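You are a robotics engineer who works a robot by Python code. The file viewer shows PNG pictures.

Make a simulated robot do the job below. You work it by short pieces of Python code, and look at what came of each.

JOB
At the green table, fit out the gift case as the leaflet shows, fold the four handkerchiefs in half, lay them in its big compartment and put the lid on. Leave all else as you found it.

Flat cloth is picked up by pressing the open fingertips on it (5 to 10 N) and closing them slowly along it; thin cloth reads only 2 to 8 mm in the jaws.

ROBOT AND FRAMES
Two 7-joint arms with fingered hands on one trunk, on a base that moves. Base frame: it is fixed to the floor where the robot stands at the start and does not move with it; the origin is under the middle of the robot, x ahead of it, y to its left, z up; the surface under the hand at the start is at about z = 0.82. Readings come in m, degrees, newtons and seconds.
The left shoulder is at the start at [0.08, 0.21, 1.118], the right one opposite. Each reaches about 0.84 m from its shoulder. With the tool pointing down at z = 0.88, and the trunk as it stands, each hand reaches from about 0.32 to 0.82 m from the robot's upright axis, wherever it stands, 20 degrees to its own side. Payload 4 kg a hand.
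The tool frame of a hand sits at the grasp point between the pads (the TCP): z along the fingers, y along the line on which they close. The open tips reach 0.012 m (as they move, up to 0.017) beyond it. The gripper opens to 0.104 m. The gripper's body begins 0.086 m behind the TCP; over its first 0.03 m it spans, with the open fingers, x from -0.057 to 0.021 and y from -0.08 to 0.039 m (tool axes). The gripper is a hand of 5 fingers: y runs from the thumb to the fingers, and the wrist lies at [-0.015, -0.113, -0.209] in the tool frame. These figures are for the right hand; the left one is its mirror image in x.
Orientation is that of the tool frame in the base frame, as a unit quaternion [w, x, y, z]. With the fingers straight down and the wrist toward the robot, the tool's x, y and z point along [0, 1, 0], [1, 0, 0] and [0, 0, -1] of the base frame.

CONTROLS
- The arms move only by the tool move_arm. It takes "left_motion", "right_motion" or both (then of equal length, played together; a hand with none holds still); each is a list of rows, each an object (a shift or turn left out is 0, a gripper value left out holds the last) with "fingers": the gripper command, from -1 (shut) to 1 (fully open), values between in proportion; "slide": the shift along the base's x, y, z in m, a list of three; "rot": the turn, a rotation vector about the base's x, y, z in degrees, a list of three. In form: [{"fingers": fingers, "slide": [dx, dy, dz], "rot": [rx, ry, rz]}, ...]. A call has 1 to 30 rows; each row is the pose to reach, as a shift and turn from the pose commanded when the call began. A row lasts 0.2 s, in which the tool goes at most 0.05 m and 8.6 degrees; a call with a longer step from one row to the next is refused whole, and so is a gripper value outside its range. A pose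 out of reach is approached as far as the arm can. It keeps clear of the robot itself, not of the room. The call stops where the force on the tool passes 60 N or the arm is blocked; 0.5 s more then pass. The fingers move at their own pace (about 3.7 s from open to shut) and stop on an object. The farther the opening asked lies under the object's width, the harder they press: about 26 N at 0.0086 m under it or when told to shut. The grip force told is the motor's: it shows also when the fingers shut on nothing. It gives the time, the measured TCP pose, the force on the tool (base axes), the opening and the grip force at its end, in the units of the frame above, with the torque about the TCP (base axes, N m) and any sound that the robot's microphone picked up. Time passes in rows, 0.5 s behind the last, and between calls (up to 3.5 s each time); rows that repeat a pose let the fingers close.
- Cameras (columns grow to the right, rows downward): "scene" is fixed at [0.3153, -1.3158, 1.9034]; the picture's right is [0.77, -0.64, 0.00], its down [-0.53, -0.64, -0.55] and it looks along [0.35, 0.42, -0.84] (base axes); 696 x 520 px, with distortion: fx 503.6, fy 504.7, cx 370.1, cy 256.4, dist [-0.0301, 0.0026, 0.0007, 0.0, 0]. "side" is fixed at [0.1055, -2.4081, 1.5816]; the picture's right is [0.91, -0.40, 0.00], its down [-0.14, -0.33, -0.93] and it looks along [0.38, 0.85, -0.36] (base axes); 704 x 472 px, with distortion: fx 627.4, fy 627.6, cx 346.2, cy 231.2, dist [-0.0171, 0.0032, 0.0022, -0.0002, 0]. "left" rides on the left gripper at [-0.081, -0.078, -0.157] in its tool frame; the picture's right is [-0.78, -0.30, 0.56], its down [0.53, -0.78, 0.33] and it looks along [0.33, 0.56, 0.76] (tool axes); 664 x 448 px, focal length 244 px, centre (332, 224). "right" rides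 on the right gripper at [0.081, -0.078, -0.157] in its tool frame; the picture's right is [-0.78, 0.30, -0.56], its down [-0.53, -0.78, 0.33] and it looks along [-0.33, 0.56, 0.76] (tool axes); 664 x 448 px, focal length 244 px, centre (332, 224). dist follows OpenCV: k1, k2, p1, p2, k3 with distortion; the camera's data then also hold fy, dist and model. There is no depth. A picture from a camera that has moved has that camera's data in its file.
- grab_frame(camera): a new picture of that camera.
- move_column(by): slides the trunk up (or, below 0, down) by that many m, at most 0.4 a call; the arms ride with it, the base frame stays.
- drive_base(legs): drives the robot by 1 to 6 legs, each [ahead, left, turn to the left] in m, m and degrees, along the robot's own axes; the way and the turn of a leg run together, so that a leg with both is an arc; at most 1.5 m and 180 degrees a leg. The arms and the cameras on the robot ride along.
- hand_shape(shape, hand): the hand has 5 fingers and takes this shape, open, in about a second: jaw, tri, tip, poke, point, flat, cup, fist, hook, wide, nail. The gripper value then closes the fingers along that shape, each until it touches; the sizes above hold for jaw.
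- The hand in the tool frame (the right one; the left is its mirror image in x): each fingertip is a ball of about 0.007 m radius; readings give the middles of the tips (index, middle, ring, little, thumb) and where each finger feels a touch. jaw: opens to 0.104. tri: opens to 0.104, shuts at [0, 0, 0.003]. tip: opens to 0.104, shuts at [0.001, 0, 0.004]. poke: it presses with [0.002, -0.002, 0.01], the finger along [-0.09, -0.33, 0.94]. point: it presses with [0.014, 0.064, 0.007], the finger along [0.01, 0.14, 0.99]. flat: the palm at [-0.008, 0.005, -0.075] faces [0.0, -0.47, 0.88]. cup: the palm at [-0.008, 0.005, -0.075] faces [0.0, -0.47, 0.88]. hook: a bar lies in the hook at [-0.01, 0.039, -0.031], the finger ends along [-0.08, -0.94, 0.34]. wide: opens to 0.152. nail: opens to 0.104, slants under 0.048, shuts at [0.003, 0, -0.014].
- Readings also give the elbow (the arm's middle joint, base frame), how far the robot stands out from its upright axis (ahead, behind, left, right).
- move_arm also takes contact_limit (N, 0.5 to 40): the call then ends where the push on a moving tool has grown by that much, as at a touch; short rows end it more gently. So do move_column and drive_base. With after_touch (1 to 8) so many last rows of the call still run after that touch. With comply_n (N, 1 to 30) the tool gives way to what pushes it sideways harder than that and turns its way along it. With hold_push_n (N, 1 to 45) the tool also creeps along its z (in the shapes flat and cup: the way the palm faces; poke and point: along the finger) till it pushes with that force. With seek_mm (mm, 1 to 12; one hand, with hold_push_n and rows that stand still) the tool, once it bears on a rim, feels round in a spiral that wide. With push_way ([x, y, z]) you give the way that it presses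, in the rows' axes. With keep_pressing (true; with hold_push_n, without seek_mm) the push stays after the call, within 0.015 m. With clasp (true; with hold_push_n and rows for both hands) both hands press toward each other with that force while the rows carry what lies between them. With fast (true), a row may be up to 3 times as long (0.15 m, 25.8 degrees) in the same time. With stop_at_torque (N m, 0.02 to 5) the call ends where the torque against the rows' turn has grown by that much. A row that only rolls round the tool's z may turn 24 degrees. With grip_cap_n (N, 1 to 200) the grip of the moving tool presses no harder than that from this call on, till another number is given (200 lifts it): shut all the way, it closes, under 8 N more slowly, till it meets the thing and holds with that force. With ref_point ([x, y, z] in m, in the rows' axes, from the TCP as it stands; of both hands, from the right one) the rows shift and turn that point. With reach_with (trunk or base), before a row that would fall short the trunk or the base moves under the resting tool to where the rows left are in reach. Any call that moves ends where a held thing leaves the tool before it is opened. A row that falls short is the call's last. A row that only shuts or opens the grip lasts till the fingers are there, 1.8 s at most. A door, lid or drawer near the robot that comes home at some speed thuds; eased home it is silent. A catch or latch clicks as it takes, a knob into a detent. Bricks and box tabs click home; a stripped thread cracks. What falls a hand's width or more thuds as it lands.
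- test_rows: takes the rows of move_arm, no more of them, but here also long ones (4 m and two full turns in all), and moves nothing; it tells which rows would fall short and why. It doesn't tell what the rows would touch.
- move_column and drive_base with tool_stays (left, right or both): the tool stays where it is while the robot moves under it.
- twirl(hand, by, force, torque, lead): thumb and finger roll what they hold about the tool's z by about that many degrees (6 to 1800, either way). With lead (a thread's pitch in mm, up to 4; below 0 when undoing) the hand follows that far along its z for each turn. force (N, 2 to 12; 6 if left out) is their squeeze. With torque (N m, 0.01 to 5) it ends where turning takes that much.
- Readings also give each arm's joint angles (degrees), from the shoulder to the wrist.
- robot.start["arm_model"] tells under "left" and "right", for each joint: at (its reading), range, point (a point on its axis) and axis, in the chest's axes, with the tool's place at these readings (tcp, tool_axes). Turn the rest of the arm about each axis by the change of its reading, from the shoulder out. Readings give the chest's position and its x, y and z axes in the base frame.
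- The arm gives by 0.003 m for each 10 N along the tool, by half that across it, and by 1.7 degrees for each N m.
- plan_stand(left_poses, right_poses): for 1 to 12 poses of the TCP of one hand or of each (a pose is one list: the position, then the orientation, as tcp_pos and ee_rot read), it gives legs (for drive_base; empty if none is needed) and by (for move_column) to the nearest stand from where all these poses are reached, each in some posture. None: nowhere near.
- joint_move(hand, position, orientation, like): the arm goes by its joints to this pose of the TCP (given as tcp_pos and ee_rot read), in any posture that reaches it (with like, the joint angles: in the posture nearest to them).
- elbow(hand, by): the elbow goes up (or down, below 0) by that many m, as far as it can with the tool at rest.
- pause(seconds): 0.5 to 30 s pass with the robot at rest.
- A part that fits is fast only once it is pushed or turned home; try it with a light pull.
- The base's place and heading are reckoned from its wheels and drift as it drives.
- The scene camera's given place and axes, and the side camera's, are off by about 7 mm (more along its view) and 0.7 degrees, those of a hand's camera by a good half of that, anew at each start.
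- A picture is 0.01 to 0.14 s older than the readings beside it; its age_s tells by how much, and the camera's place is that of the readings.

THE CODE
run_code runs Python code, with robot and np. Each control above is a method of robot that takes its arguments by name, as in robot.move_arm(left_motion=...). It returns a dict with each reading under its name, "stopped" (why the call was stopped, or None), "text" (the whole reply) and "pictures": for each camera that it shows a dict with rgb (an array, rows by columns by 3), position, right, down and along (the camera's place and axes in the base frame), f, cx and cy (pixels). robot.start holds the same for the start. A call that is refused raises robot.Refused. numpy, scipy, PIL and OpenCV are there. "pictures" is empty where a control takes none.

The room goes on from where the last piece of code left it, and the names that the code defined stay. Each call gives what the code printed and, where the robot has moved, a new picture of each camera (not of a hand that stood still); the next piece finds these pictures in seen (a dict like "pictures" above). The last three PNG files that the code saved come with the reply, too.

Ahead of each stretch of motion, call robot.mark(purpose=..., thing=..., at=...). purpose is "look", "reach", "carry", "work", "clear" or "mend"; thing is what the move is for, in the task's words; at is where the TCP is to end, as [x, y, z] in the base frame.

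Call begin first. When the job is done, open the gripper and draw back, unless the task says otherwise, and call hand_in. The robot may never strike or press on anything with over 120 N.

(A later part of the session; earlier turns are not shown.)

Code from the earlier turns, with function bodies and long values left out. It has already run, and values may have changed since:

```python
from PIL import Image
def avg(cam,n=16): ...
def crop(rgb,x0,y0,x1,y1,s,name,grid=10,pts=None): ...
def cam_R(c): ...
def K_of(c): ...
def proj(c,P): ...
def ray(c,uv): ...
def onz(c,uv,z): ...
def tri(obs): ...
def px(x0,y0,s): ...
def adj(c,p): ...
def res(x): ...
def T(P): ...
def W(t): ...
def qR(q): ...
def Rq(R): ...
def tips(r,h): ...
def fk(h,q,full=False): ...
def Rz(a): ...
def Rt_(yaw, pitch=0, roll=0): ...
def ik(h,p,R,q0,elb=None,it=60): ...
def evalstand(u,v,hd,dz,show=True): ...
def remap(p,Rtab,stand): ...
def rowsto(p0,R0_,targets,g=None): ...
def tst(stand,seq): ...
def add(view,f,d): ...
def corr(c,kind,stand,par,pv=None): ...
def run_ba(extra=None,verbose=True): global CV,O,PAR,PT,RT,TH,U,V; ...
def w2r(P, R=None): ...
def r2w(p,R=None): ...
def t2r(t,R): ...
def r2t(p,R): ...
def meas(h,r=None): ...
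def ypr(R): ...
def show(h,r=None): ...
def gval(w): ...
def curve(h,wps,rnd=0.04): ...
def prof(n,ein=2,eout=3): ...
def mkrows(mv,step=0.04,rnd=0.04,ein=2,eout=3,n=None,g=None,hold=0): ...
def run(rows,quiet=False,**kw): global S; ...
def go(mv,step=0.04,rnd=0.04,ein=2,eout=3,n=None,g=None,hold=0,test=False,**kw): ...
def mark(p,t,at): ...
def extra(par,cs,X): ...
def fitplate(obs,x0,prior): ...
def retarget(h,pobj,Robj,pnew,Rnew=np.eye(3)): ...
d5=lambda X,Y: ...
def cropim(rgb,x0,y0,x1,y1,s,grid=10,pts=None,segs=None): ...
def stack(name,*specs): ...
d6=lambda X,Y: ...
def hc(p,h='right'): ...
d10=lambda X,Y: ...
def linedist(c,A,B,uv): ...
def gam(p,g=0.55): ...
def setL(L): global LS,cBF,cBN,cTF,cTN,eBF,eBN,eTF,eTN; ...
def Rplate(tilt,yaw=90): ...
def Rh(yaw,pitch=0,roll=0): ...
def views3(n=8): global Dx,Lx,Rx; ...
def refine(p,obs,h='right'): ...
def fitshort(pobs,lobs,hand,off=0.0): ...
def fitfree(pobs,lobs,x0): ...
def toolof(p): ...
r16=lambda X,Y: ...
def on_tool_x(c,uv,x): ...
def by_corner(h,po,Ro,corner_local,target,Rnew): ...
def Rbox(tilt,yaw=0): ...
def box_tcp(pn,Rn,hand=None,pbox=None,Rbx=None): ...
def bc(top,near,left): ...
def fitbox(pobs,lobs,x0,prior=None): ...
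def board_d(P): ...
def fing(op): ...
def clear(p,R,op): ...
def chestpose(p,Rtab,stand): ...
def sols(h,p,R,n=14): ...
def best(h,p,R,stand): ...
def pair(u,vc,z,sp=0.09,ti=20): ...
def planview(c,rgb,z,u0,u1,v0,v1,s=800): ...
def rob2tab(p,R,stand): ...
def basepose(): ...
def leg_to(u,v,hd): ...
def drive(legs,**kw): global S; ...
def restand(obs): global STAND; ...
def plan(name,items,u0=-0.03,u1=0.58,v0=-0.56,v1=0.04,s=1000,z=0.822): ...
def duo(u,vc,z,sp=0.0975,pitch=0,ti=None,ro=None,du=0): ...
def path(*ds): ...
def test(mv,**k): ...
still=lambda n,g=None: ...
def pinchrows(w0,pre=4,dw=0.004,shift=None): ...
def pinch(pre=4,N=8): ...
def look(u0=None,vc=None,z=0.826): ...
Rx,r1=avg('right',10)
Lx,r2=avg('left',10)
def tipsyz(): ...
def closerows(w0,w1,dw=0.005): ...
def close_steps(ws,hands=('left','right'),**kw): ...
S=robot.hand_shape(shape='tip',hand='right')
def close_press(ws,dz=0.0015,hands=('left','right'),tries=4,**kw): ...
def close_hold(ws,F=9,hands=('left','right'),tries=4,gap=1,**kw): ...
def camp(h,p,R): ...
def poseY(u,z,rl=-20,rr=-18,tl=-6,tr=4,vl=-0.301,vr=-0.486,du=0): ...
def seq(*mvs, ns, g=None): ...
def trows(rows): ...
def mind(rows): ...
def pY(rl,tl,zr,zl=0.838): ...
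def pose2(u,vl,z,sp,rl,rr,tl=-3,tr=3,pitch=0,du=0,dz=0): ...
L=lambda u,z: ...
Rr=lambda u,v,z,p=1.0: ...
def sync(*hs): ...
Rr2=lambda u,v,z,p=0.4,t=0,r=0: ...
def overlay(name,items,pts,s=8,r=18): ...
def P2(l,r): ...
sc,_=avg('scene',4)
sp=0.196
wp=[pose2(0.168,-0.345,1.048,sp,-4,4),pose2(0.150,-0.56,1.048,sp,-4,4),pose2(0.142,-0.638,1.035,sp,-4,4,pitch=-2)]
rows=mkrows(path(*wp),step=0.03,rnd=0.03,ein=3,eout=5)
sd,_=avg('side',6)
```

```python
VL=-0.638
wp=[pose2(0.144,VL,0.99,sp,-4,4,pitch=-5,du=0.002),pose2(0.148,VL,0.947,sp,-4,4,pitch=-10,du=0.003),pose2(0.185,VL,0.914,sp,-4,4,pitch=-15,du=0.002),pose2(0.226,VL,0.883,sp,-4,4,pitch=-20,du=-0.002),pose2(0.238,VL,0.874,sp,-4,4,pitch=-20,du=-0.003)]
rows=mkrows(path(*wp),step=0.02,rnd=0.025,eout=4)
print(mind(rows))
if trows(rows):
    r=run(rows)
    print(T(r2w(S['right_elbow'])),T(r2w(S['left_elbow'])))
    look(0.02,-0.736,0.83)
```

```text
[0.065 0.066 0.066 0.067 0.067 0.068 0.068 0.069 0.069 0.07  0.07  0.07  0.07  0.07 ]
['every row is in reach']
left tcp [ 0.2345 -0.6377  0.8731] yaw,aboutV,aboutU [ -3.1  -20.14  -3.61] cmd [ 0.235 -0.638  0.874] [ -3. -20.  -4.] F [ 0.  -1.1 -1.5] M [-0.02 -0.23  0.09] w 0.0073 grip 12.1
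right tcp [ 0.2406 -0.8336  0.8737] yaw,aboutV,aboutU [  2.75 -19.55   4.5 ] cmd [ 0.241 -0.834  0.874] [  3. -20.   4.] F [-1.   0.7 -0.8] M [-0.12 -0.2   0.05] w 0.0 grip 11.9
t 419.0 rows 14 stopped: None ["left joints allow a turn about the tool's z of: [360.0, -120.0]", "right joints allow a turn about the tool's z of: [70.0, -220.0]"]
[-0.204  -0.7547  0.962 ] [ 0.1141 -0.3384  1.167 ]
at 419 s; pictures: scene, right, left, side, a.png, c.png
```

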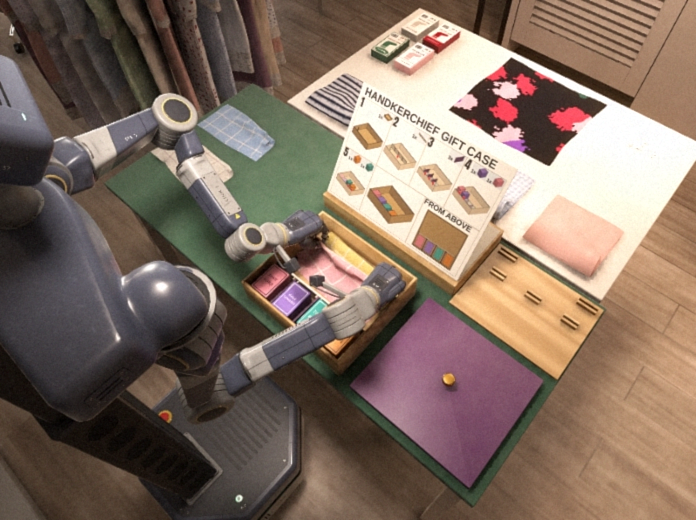

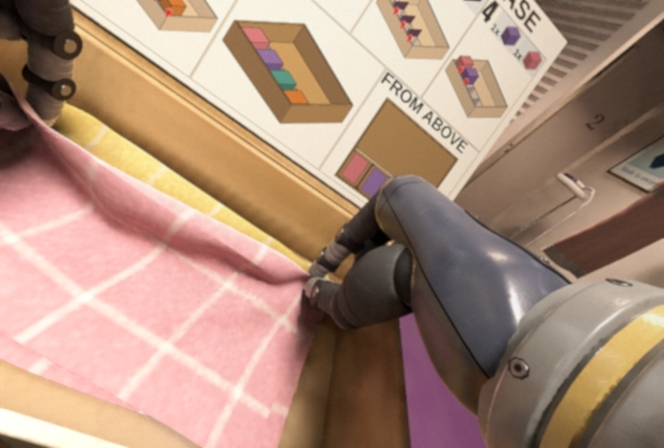

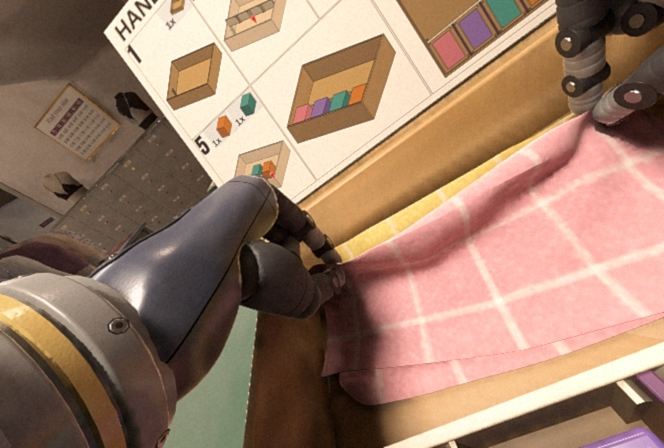

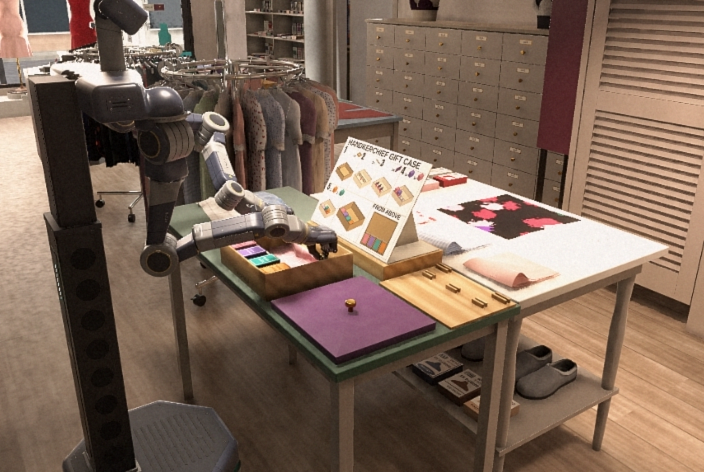

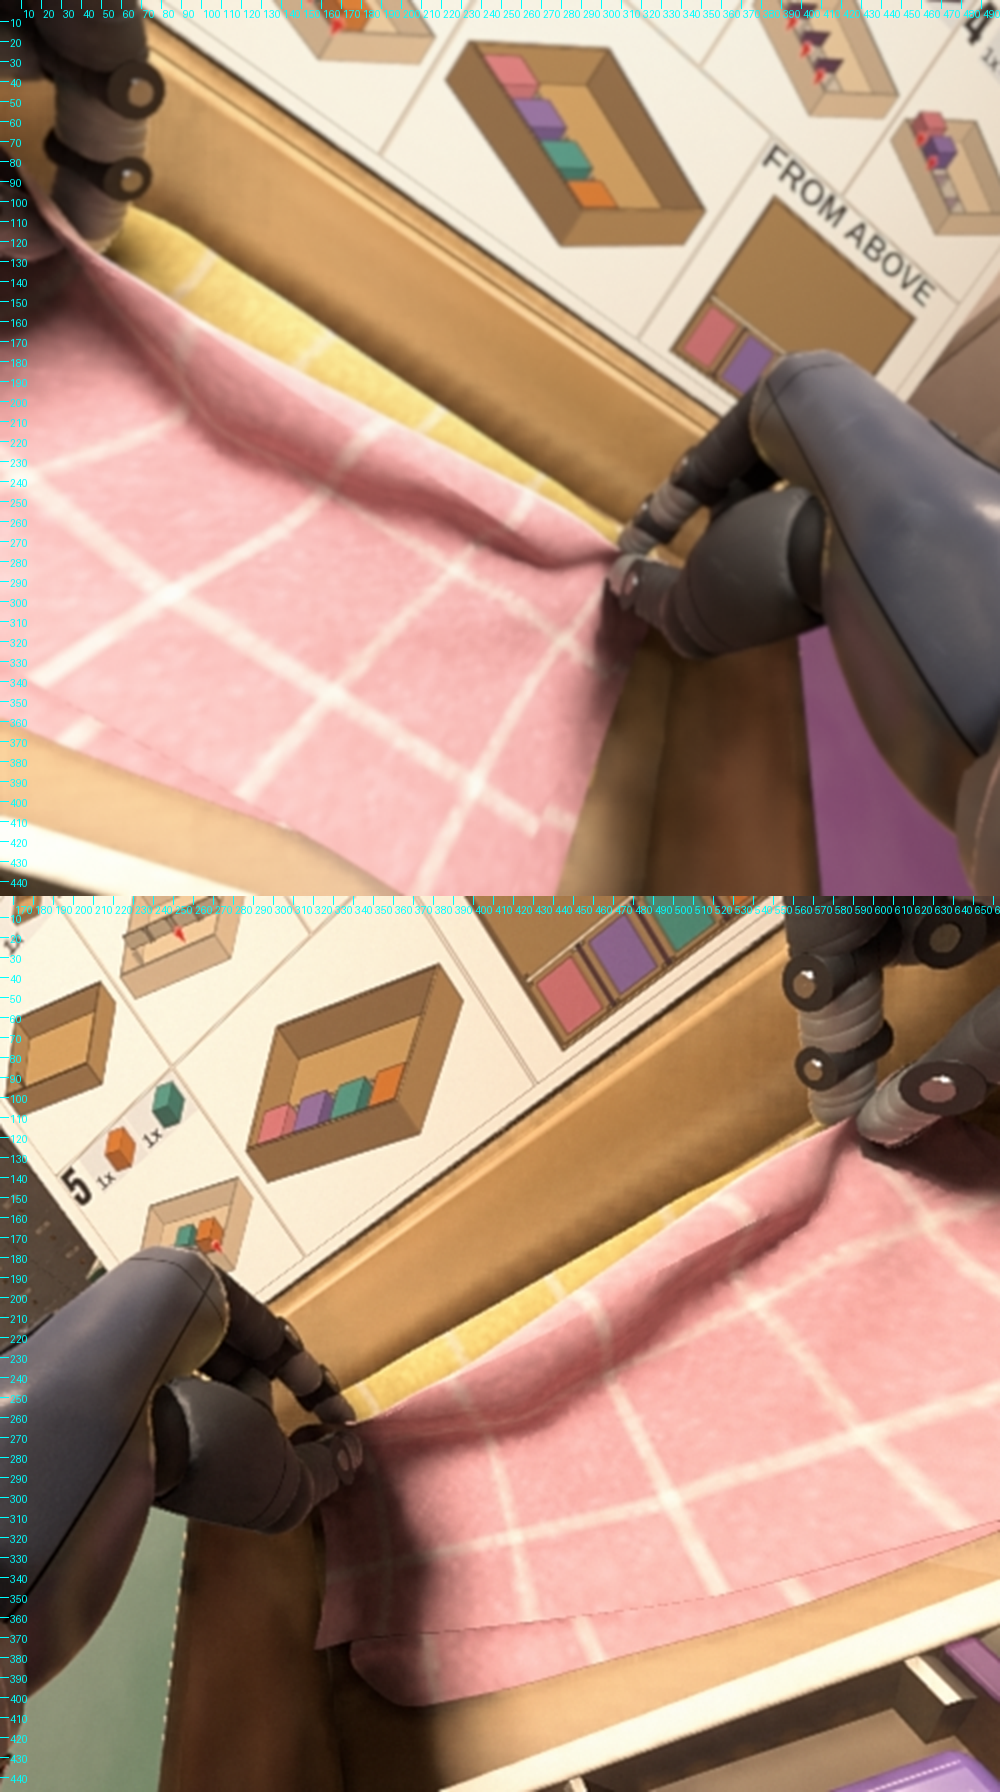

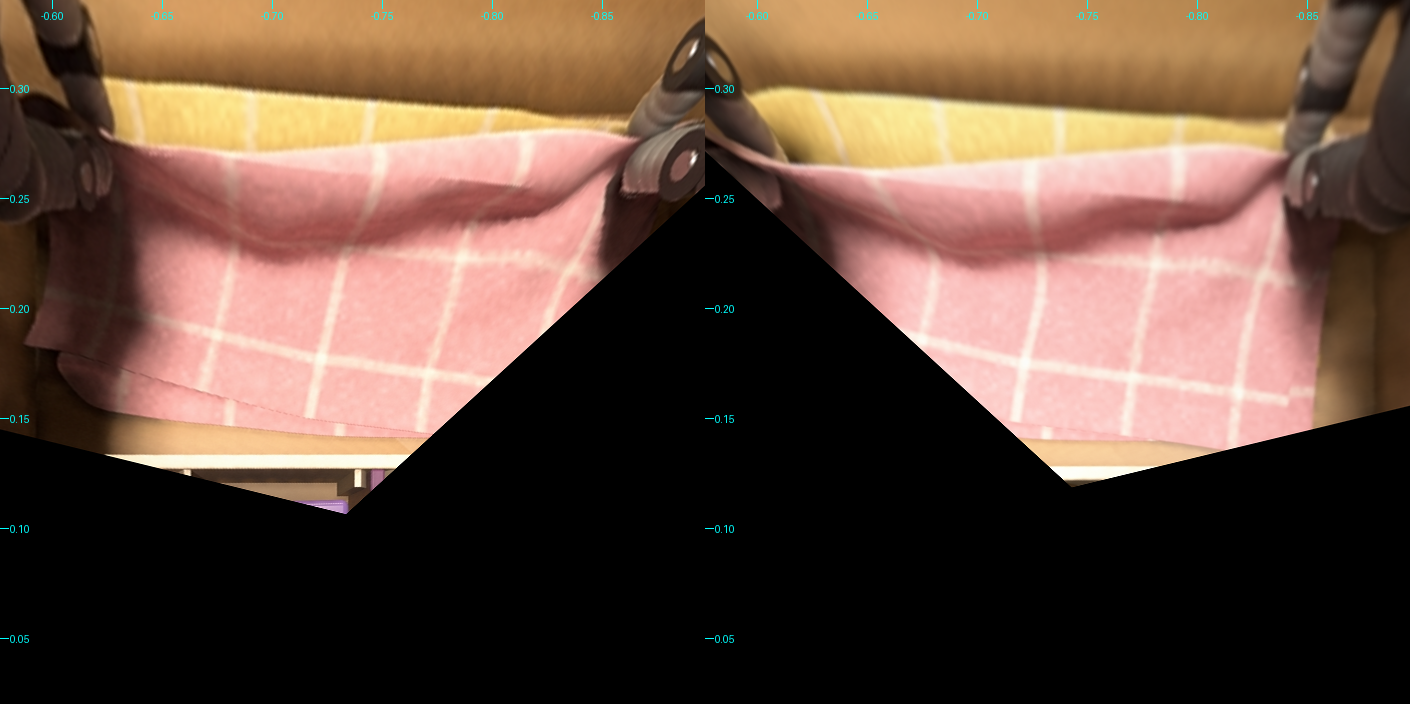

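```python
stack('a.png',(Lx,290,240,520,430,6))
sc,_=avg('scene',6)
stack('b.png',(sc,260,210,420,340,8))
stack('c.png',(Rx,0,60,200,300,5))
for uv in [(322,376),(340,375),(345,390),(368,404),(380,403),(458,383)]:
    print(uv,[T(onz(hc(Lx,'left'),uv,z)).round(3) for z in (0.828,0.84)])
```

```text
(322, 376) [array([ 0.185, -0.586,  0.828]), array([ 0.179, -0.595,  0.84 ])]
(340, 375) [array([ 0.179, -0.602,  0.828]), array([ 0.174, -0.609,  0.84 ])]
(345, 390) [array([ 0.169, -0.604,  0.828]), array([ 0.164, -0.611,  0.84 ])]
(368, 404) [array([ 0.156, -0.619,  0.828]), array([ 0.152, -0.625,  0.84 ])]
(380, 403) [array([ 0.154, -0.628,  0.828]), array([ 0.15 , -0.633,  0.84 ])]
(458, 383) [array([ 0.148, -0.677,  0.828]), array([ 0.145, -0.679,  0.84 ])]
at 419 s; pictures: a.png, b.png, c.png
```

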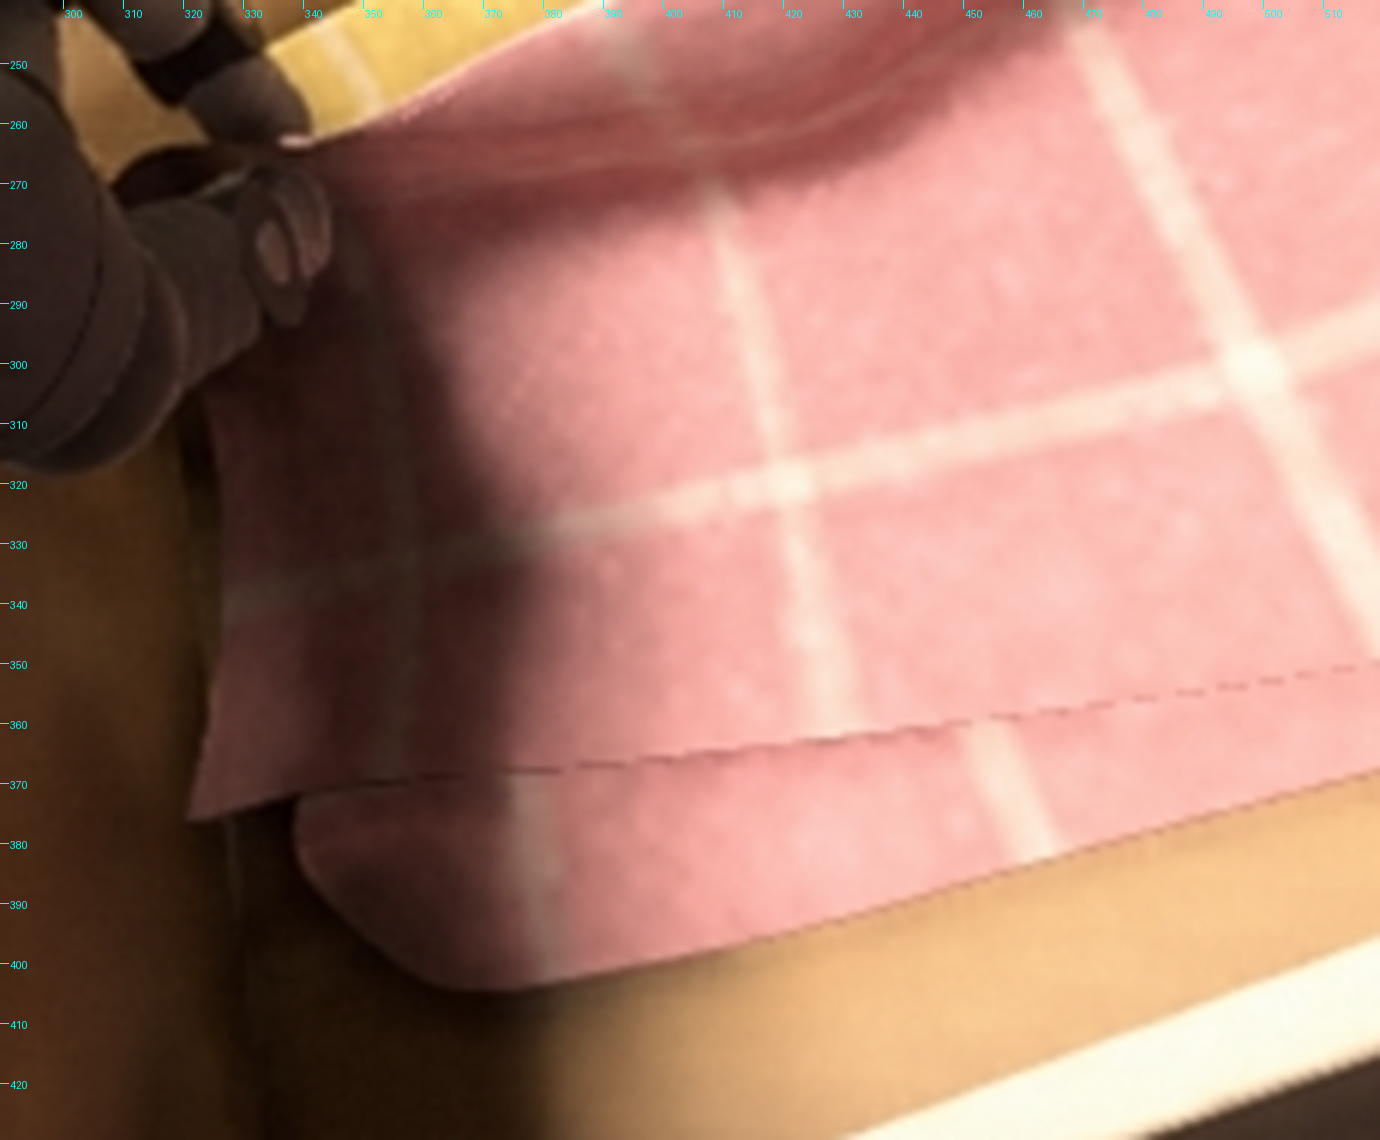

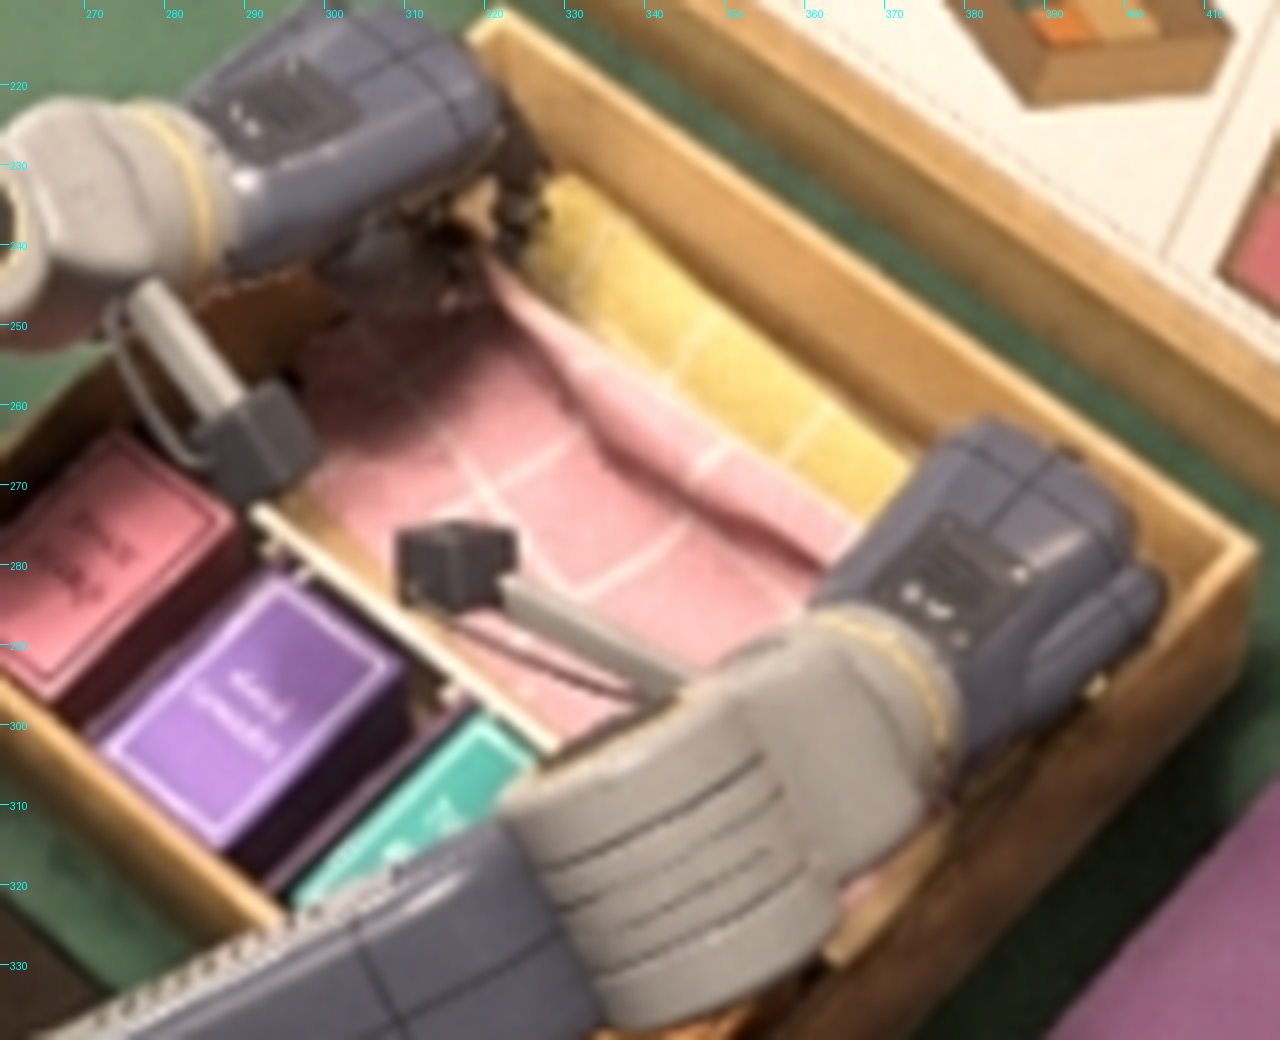

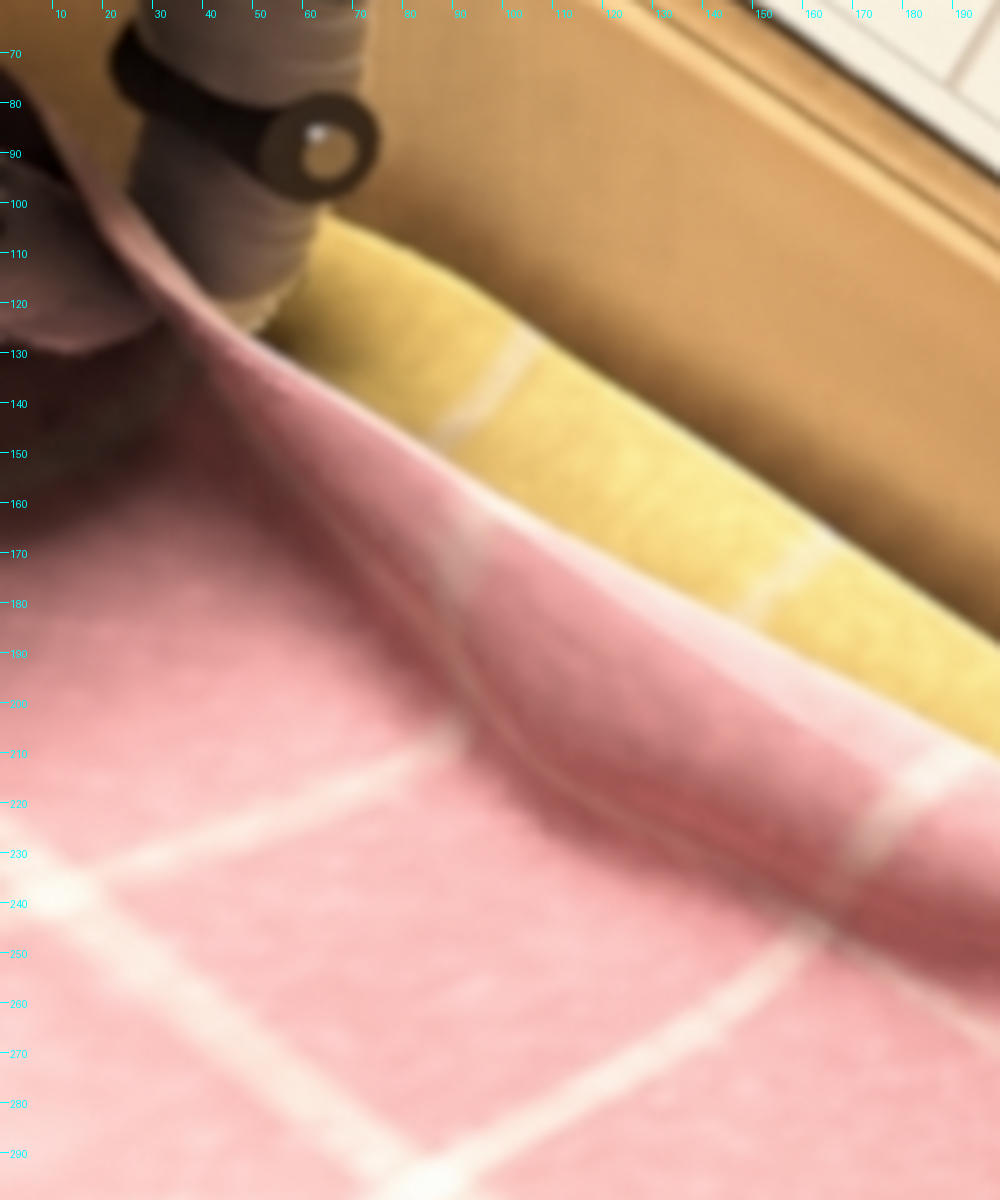

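```python
rows=mkrows(path(pose2(0.252,VL,0.862,sp,-4,4,pitch=-21,du=-0.005)),step=0.008,ein=1,eout=2)
if trows(rows):
    r=run(rows,contact_limit=10)
    if not r['stopped']:
        mark('clear','pink handkerchief',(0.257,-0.834,0.95))
        g=gval(0.024)
        r=run({'left_motion':[{'fingers':g}],'right_motion':[{'fingers':g}]})
    look(0.02,-0.736,0.83)
```

```text
['every row is in reach']
left tcp [ 0.247  -0.6378  0.8616] yaw,aboutV,aboutU [ -2.86 -21.03  -3.78] cmd [ 0.247 -0.638  0.862] [ -3. -21.  -4.] F [-0.2  3.2  2.2] M [-0.28  0.14 -0.24] w 0.0073 grip 11.9
right tcp [ 0.256  -0.8328  0.8617] yaw,aboutV,aboutU [  2.84 -20.94   4.27] cmd [ 0.257 -0.834  0.862] [  3. -21.   4.] F [ 0.5  0.4 -0.5] M [-0.    0.18  0.04] w 0.0 grip 11.5
t 420.7 rows 5 stopped: None ["left joints allow a turn about the tool's z of: [360.0, -110.0]", "right joints allow a turn about the tool's z of: [160.0, -210.0]"]
left tcp [ 0.2458 -0.639   0.8625] yaw,aboutV,aboutU [ -2.98 -21.03  -3.59] cmd [ 0.247 -0.638  0.862] [ -3. -21.  -4.] F [-1.3  0.8  2.2] M [-0.1  -0.07 -0.21] w 0.0244 grip 0.1
right tcp [ 0.2557 -0.8332  0.8621] yaw,aboutV,aboutU [  2.84 -20.94   4.27] cmd [ 0.257 -0.834  0.862] [  3. -21.   4.] F [-0.3 -0.1 -0.6] M [ 0.05 -0.01  0.13] w 0.0249 grip 0.1
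t 422.0 rows 1 stopped: None ['left_touch: [-, -, -, [0.0435, 0.0002, -0.0412], -]', 'right_touch: [-, -, -, [-0.0407, 0.0, -0.0431], -]', "left joints allow a turn about the tool's z of: [360.0, -110.0]", "right joints allow a turn about the tool's z of: [160.0, -210.0]"]
at 422 s; pictures: scene, right, left, side, a.png, c.png
```

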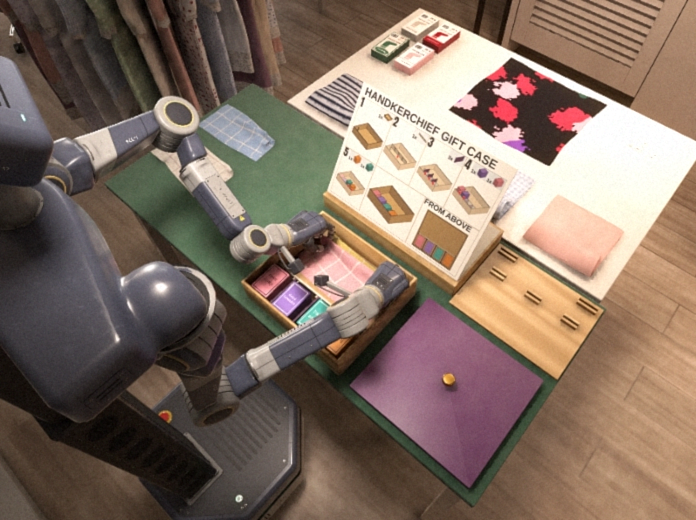

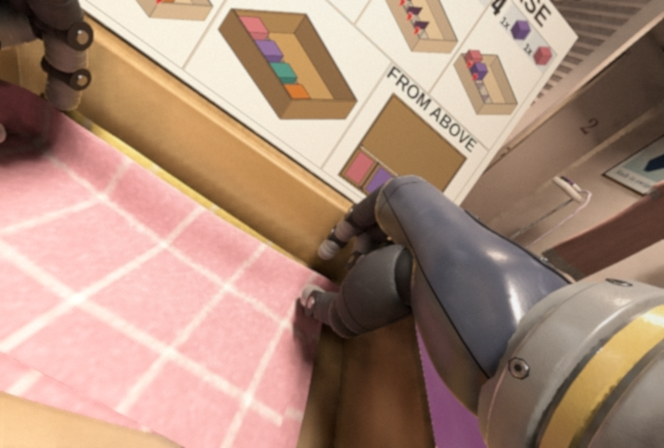

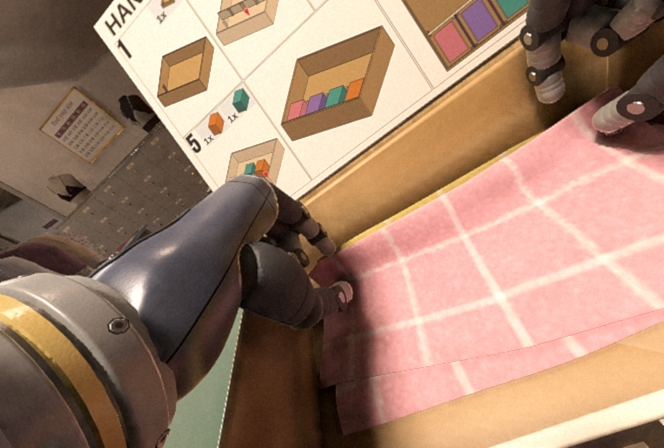

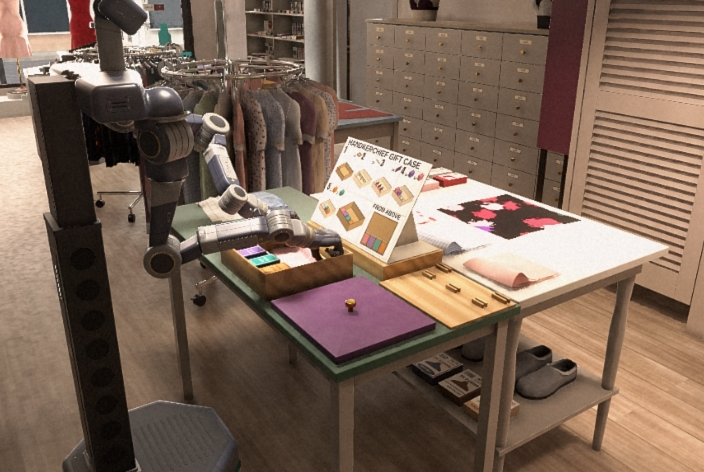

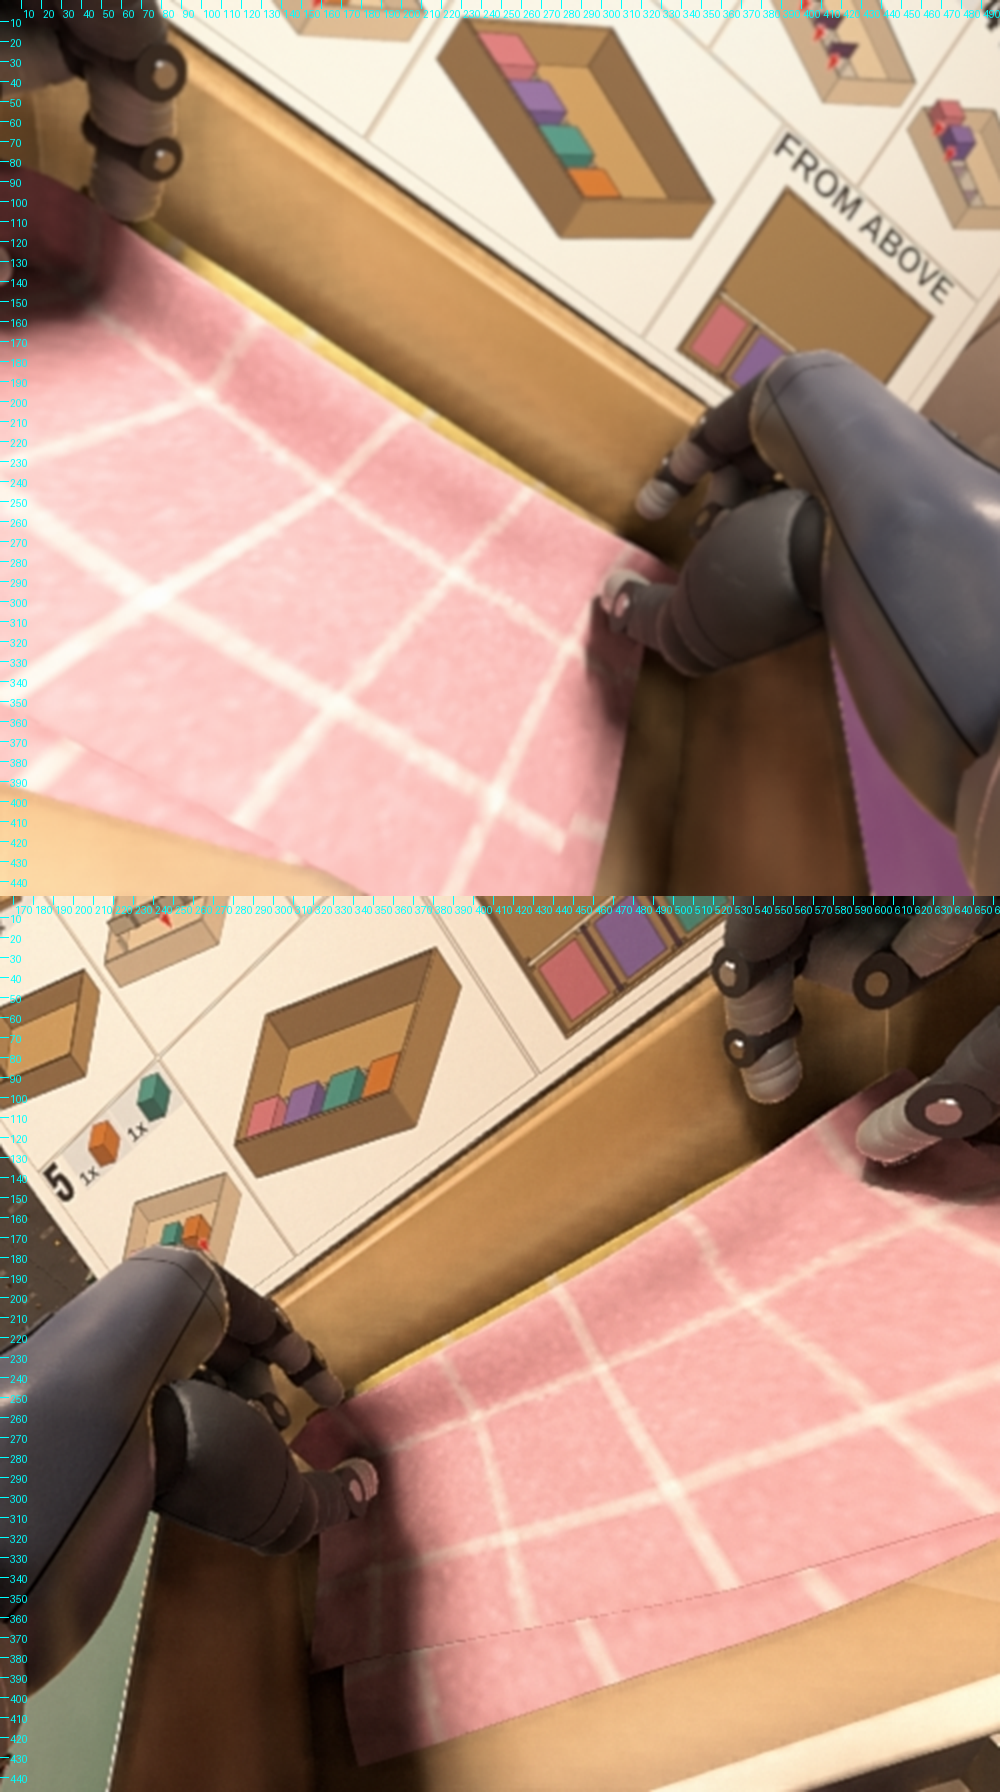

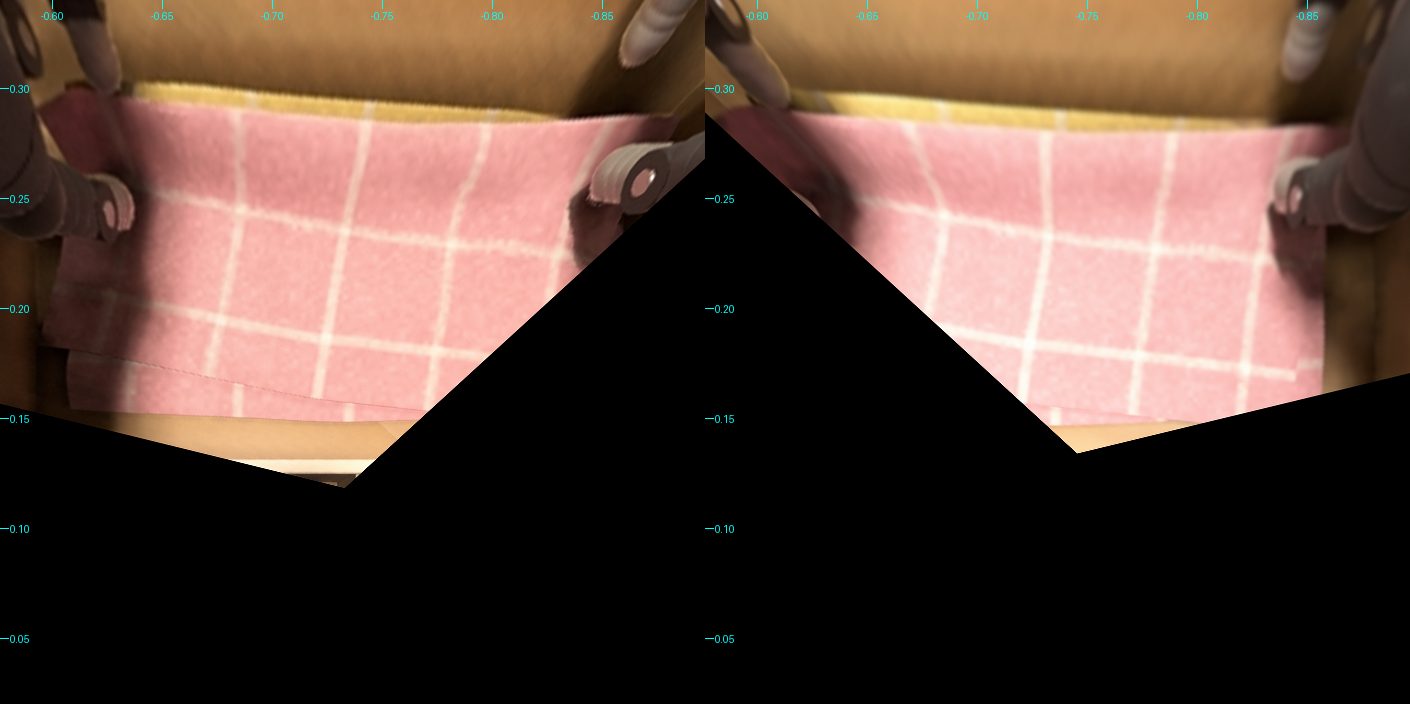

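```python
mark('reach','pink handkerchief, top layer',(0.2205,-0.650,0.85))
rows=seq(P2((0.244,-0.642,0.875,-3,-19,-1),(0.257,-0.833,0.895,3,-21,4)),
         P2((0.230,-0.648,0.874,-3,-16,2.5),(0.250,-0.834,0.945,3,-17,4)),
         P2((0.2205,-0.650,0.860,-3,-15,4),(0.240,-0.834,0.975,3,-12,4)),ns=[2,2,3])
print(mind(rows))
if trows(rows):
    r=run(rows); tipsyz()
    r=robot.pause(seconds=0.5) if False else None
    look(0.06,-0.736,0.835)
```

```text
[0.065 0.06  0.07  0.089 0.105 0.122 0.139]
['every row is in reach']
left tcp [ 0.22   -0.6504  0.859 ] yaw,aboutV,aboutU [ -3.1  -15.19   4.12] cmd [ 0.2205 -0.65    0.86  ] [ -3. -15.   4.] F [0.6 2.2 2.1] M [-0.16  0.29 -0.21] w 0.0237 grip 0.0
right tcp [ 0.239  -0.8339  0.9747] yaw,aboutV,aboutU [  2.45 -12.19   4.34] cmd [ 0.24  -0.834  0.975] [  3. -12.   4.] F [ 2.8 -0.2 -3.8] M [ 0.2   0.1  -0.13] w 0.0248 grip 0.2
t 423.9 rows 7 stopped: None ["left joints allow a turn about the tool's z of: [80.0, -110.0]", "right joints allow a turn about the tool's z of: [80.0, -200.0]"]
L [[0.0001, 0.0193, 0.0041], [0.0086, -0.0041, -0.0475], [-0.0004, -0.0207, 0.0032]] R [[-0.0001, 0.0194, 0.004], [-0.009, -0.0034, -0.0467], [0.0003, -0.02, 0.0022]]
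at 424 s; pictures: scene, right, left, side, a.png, c.png
```

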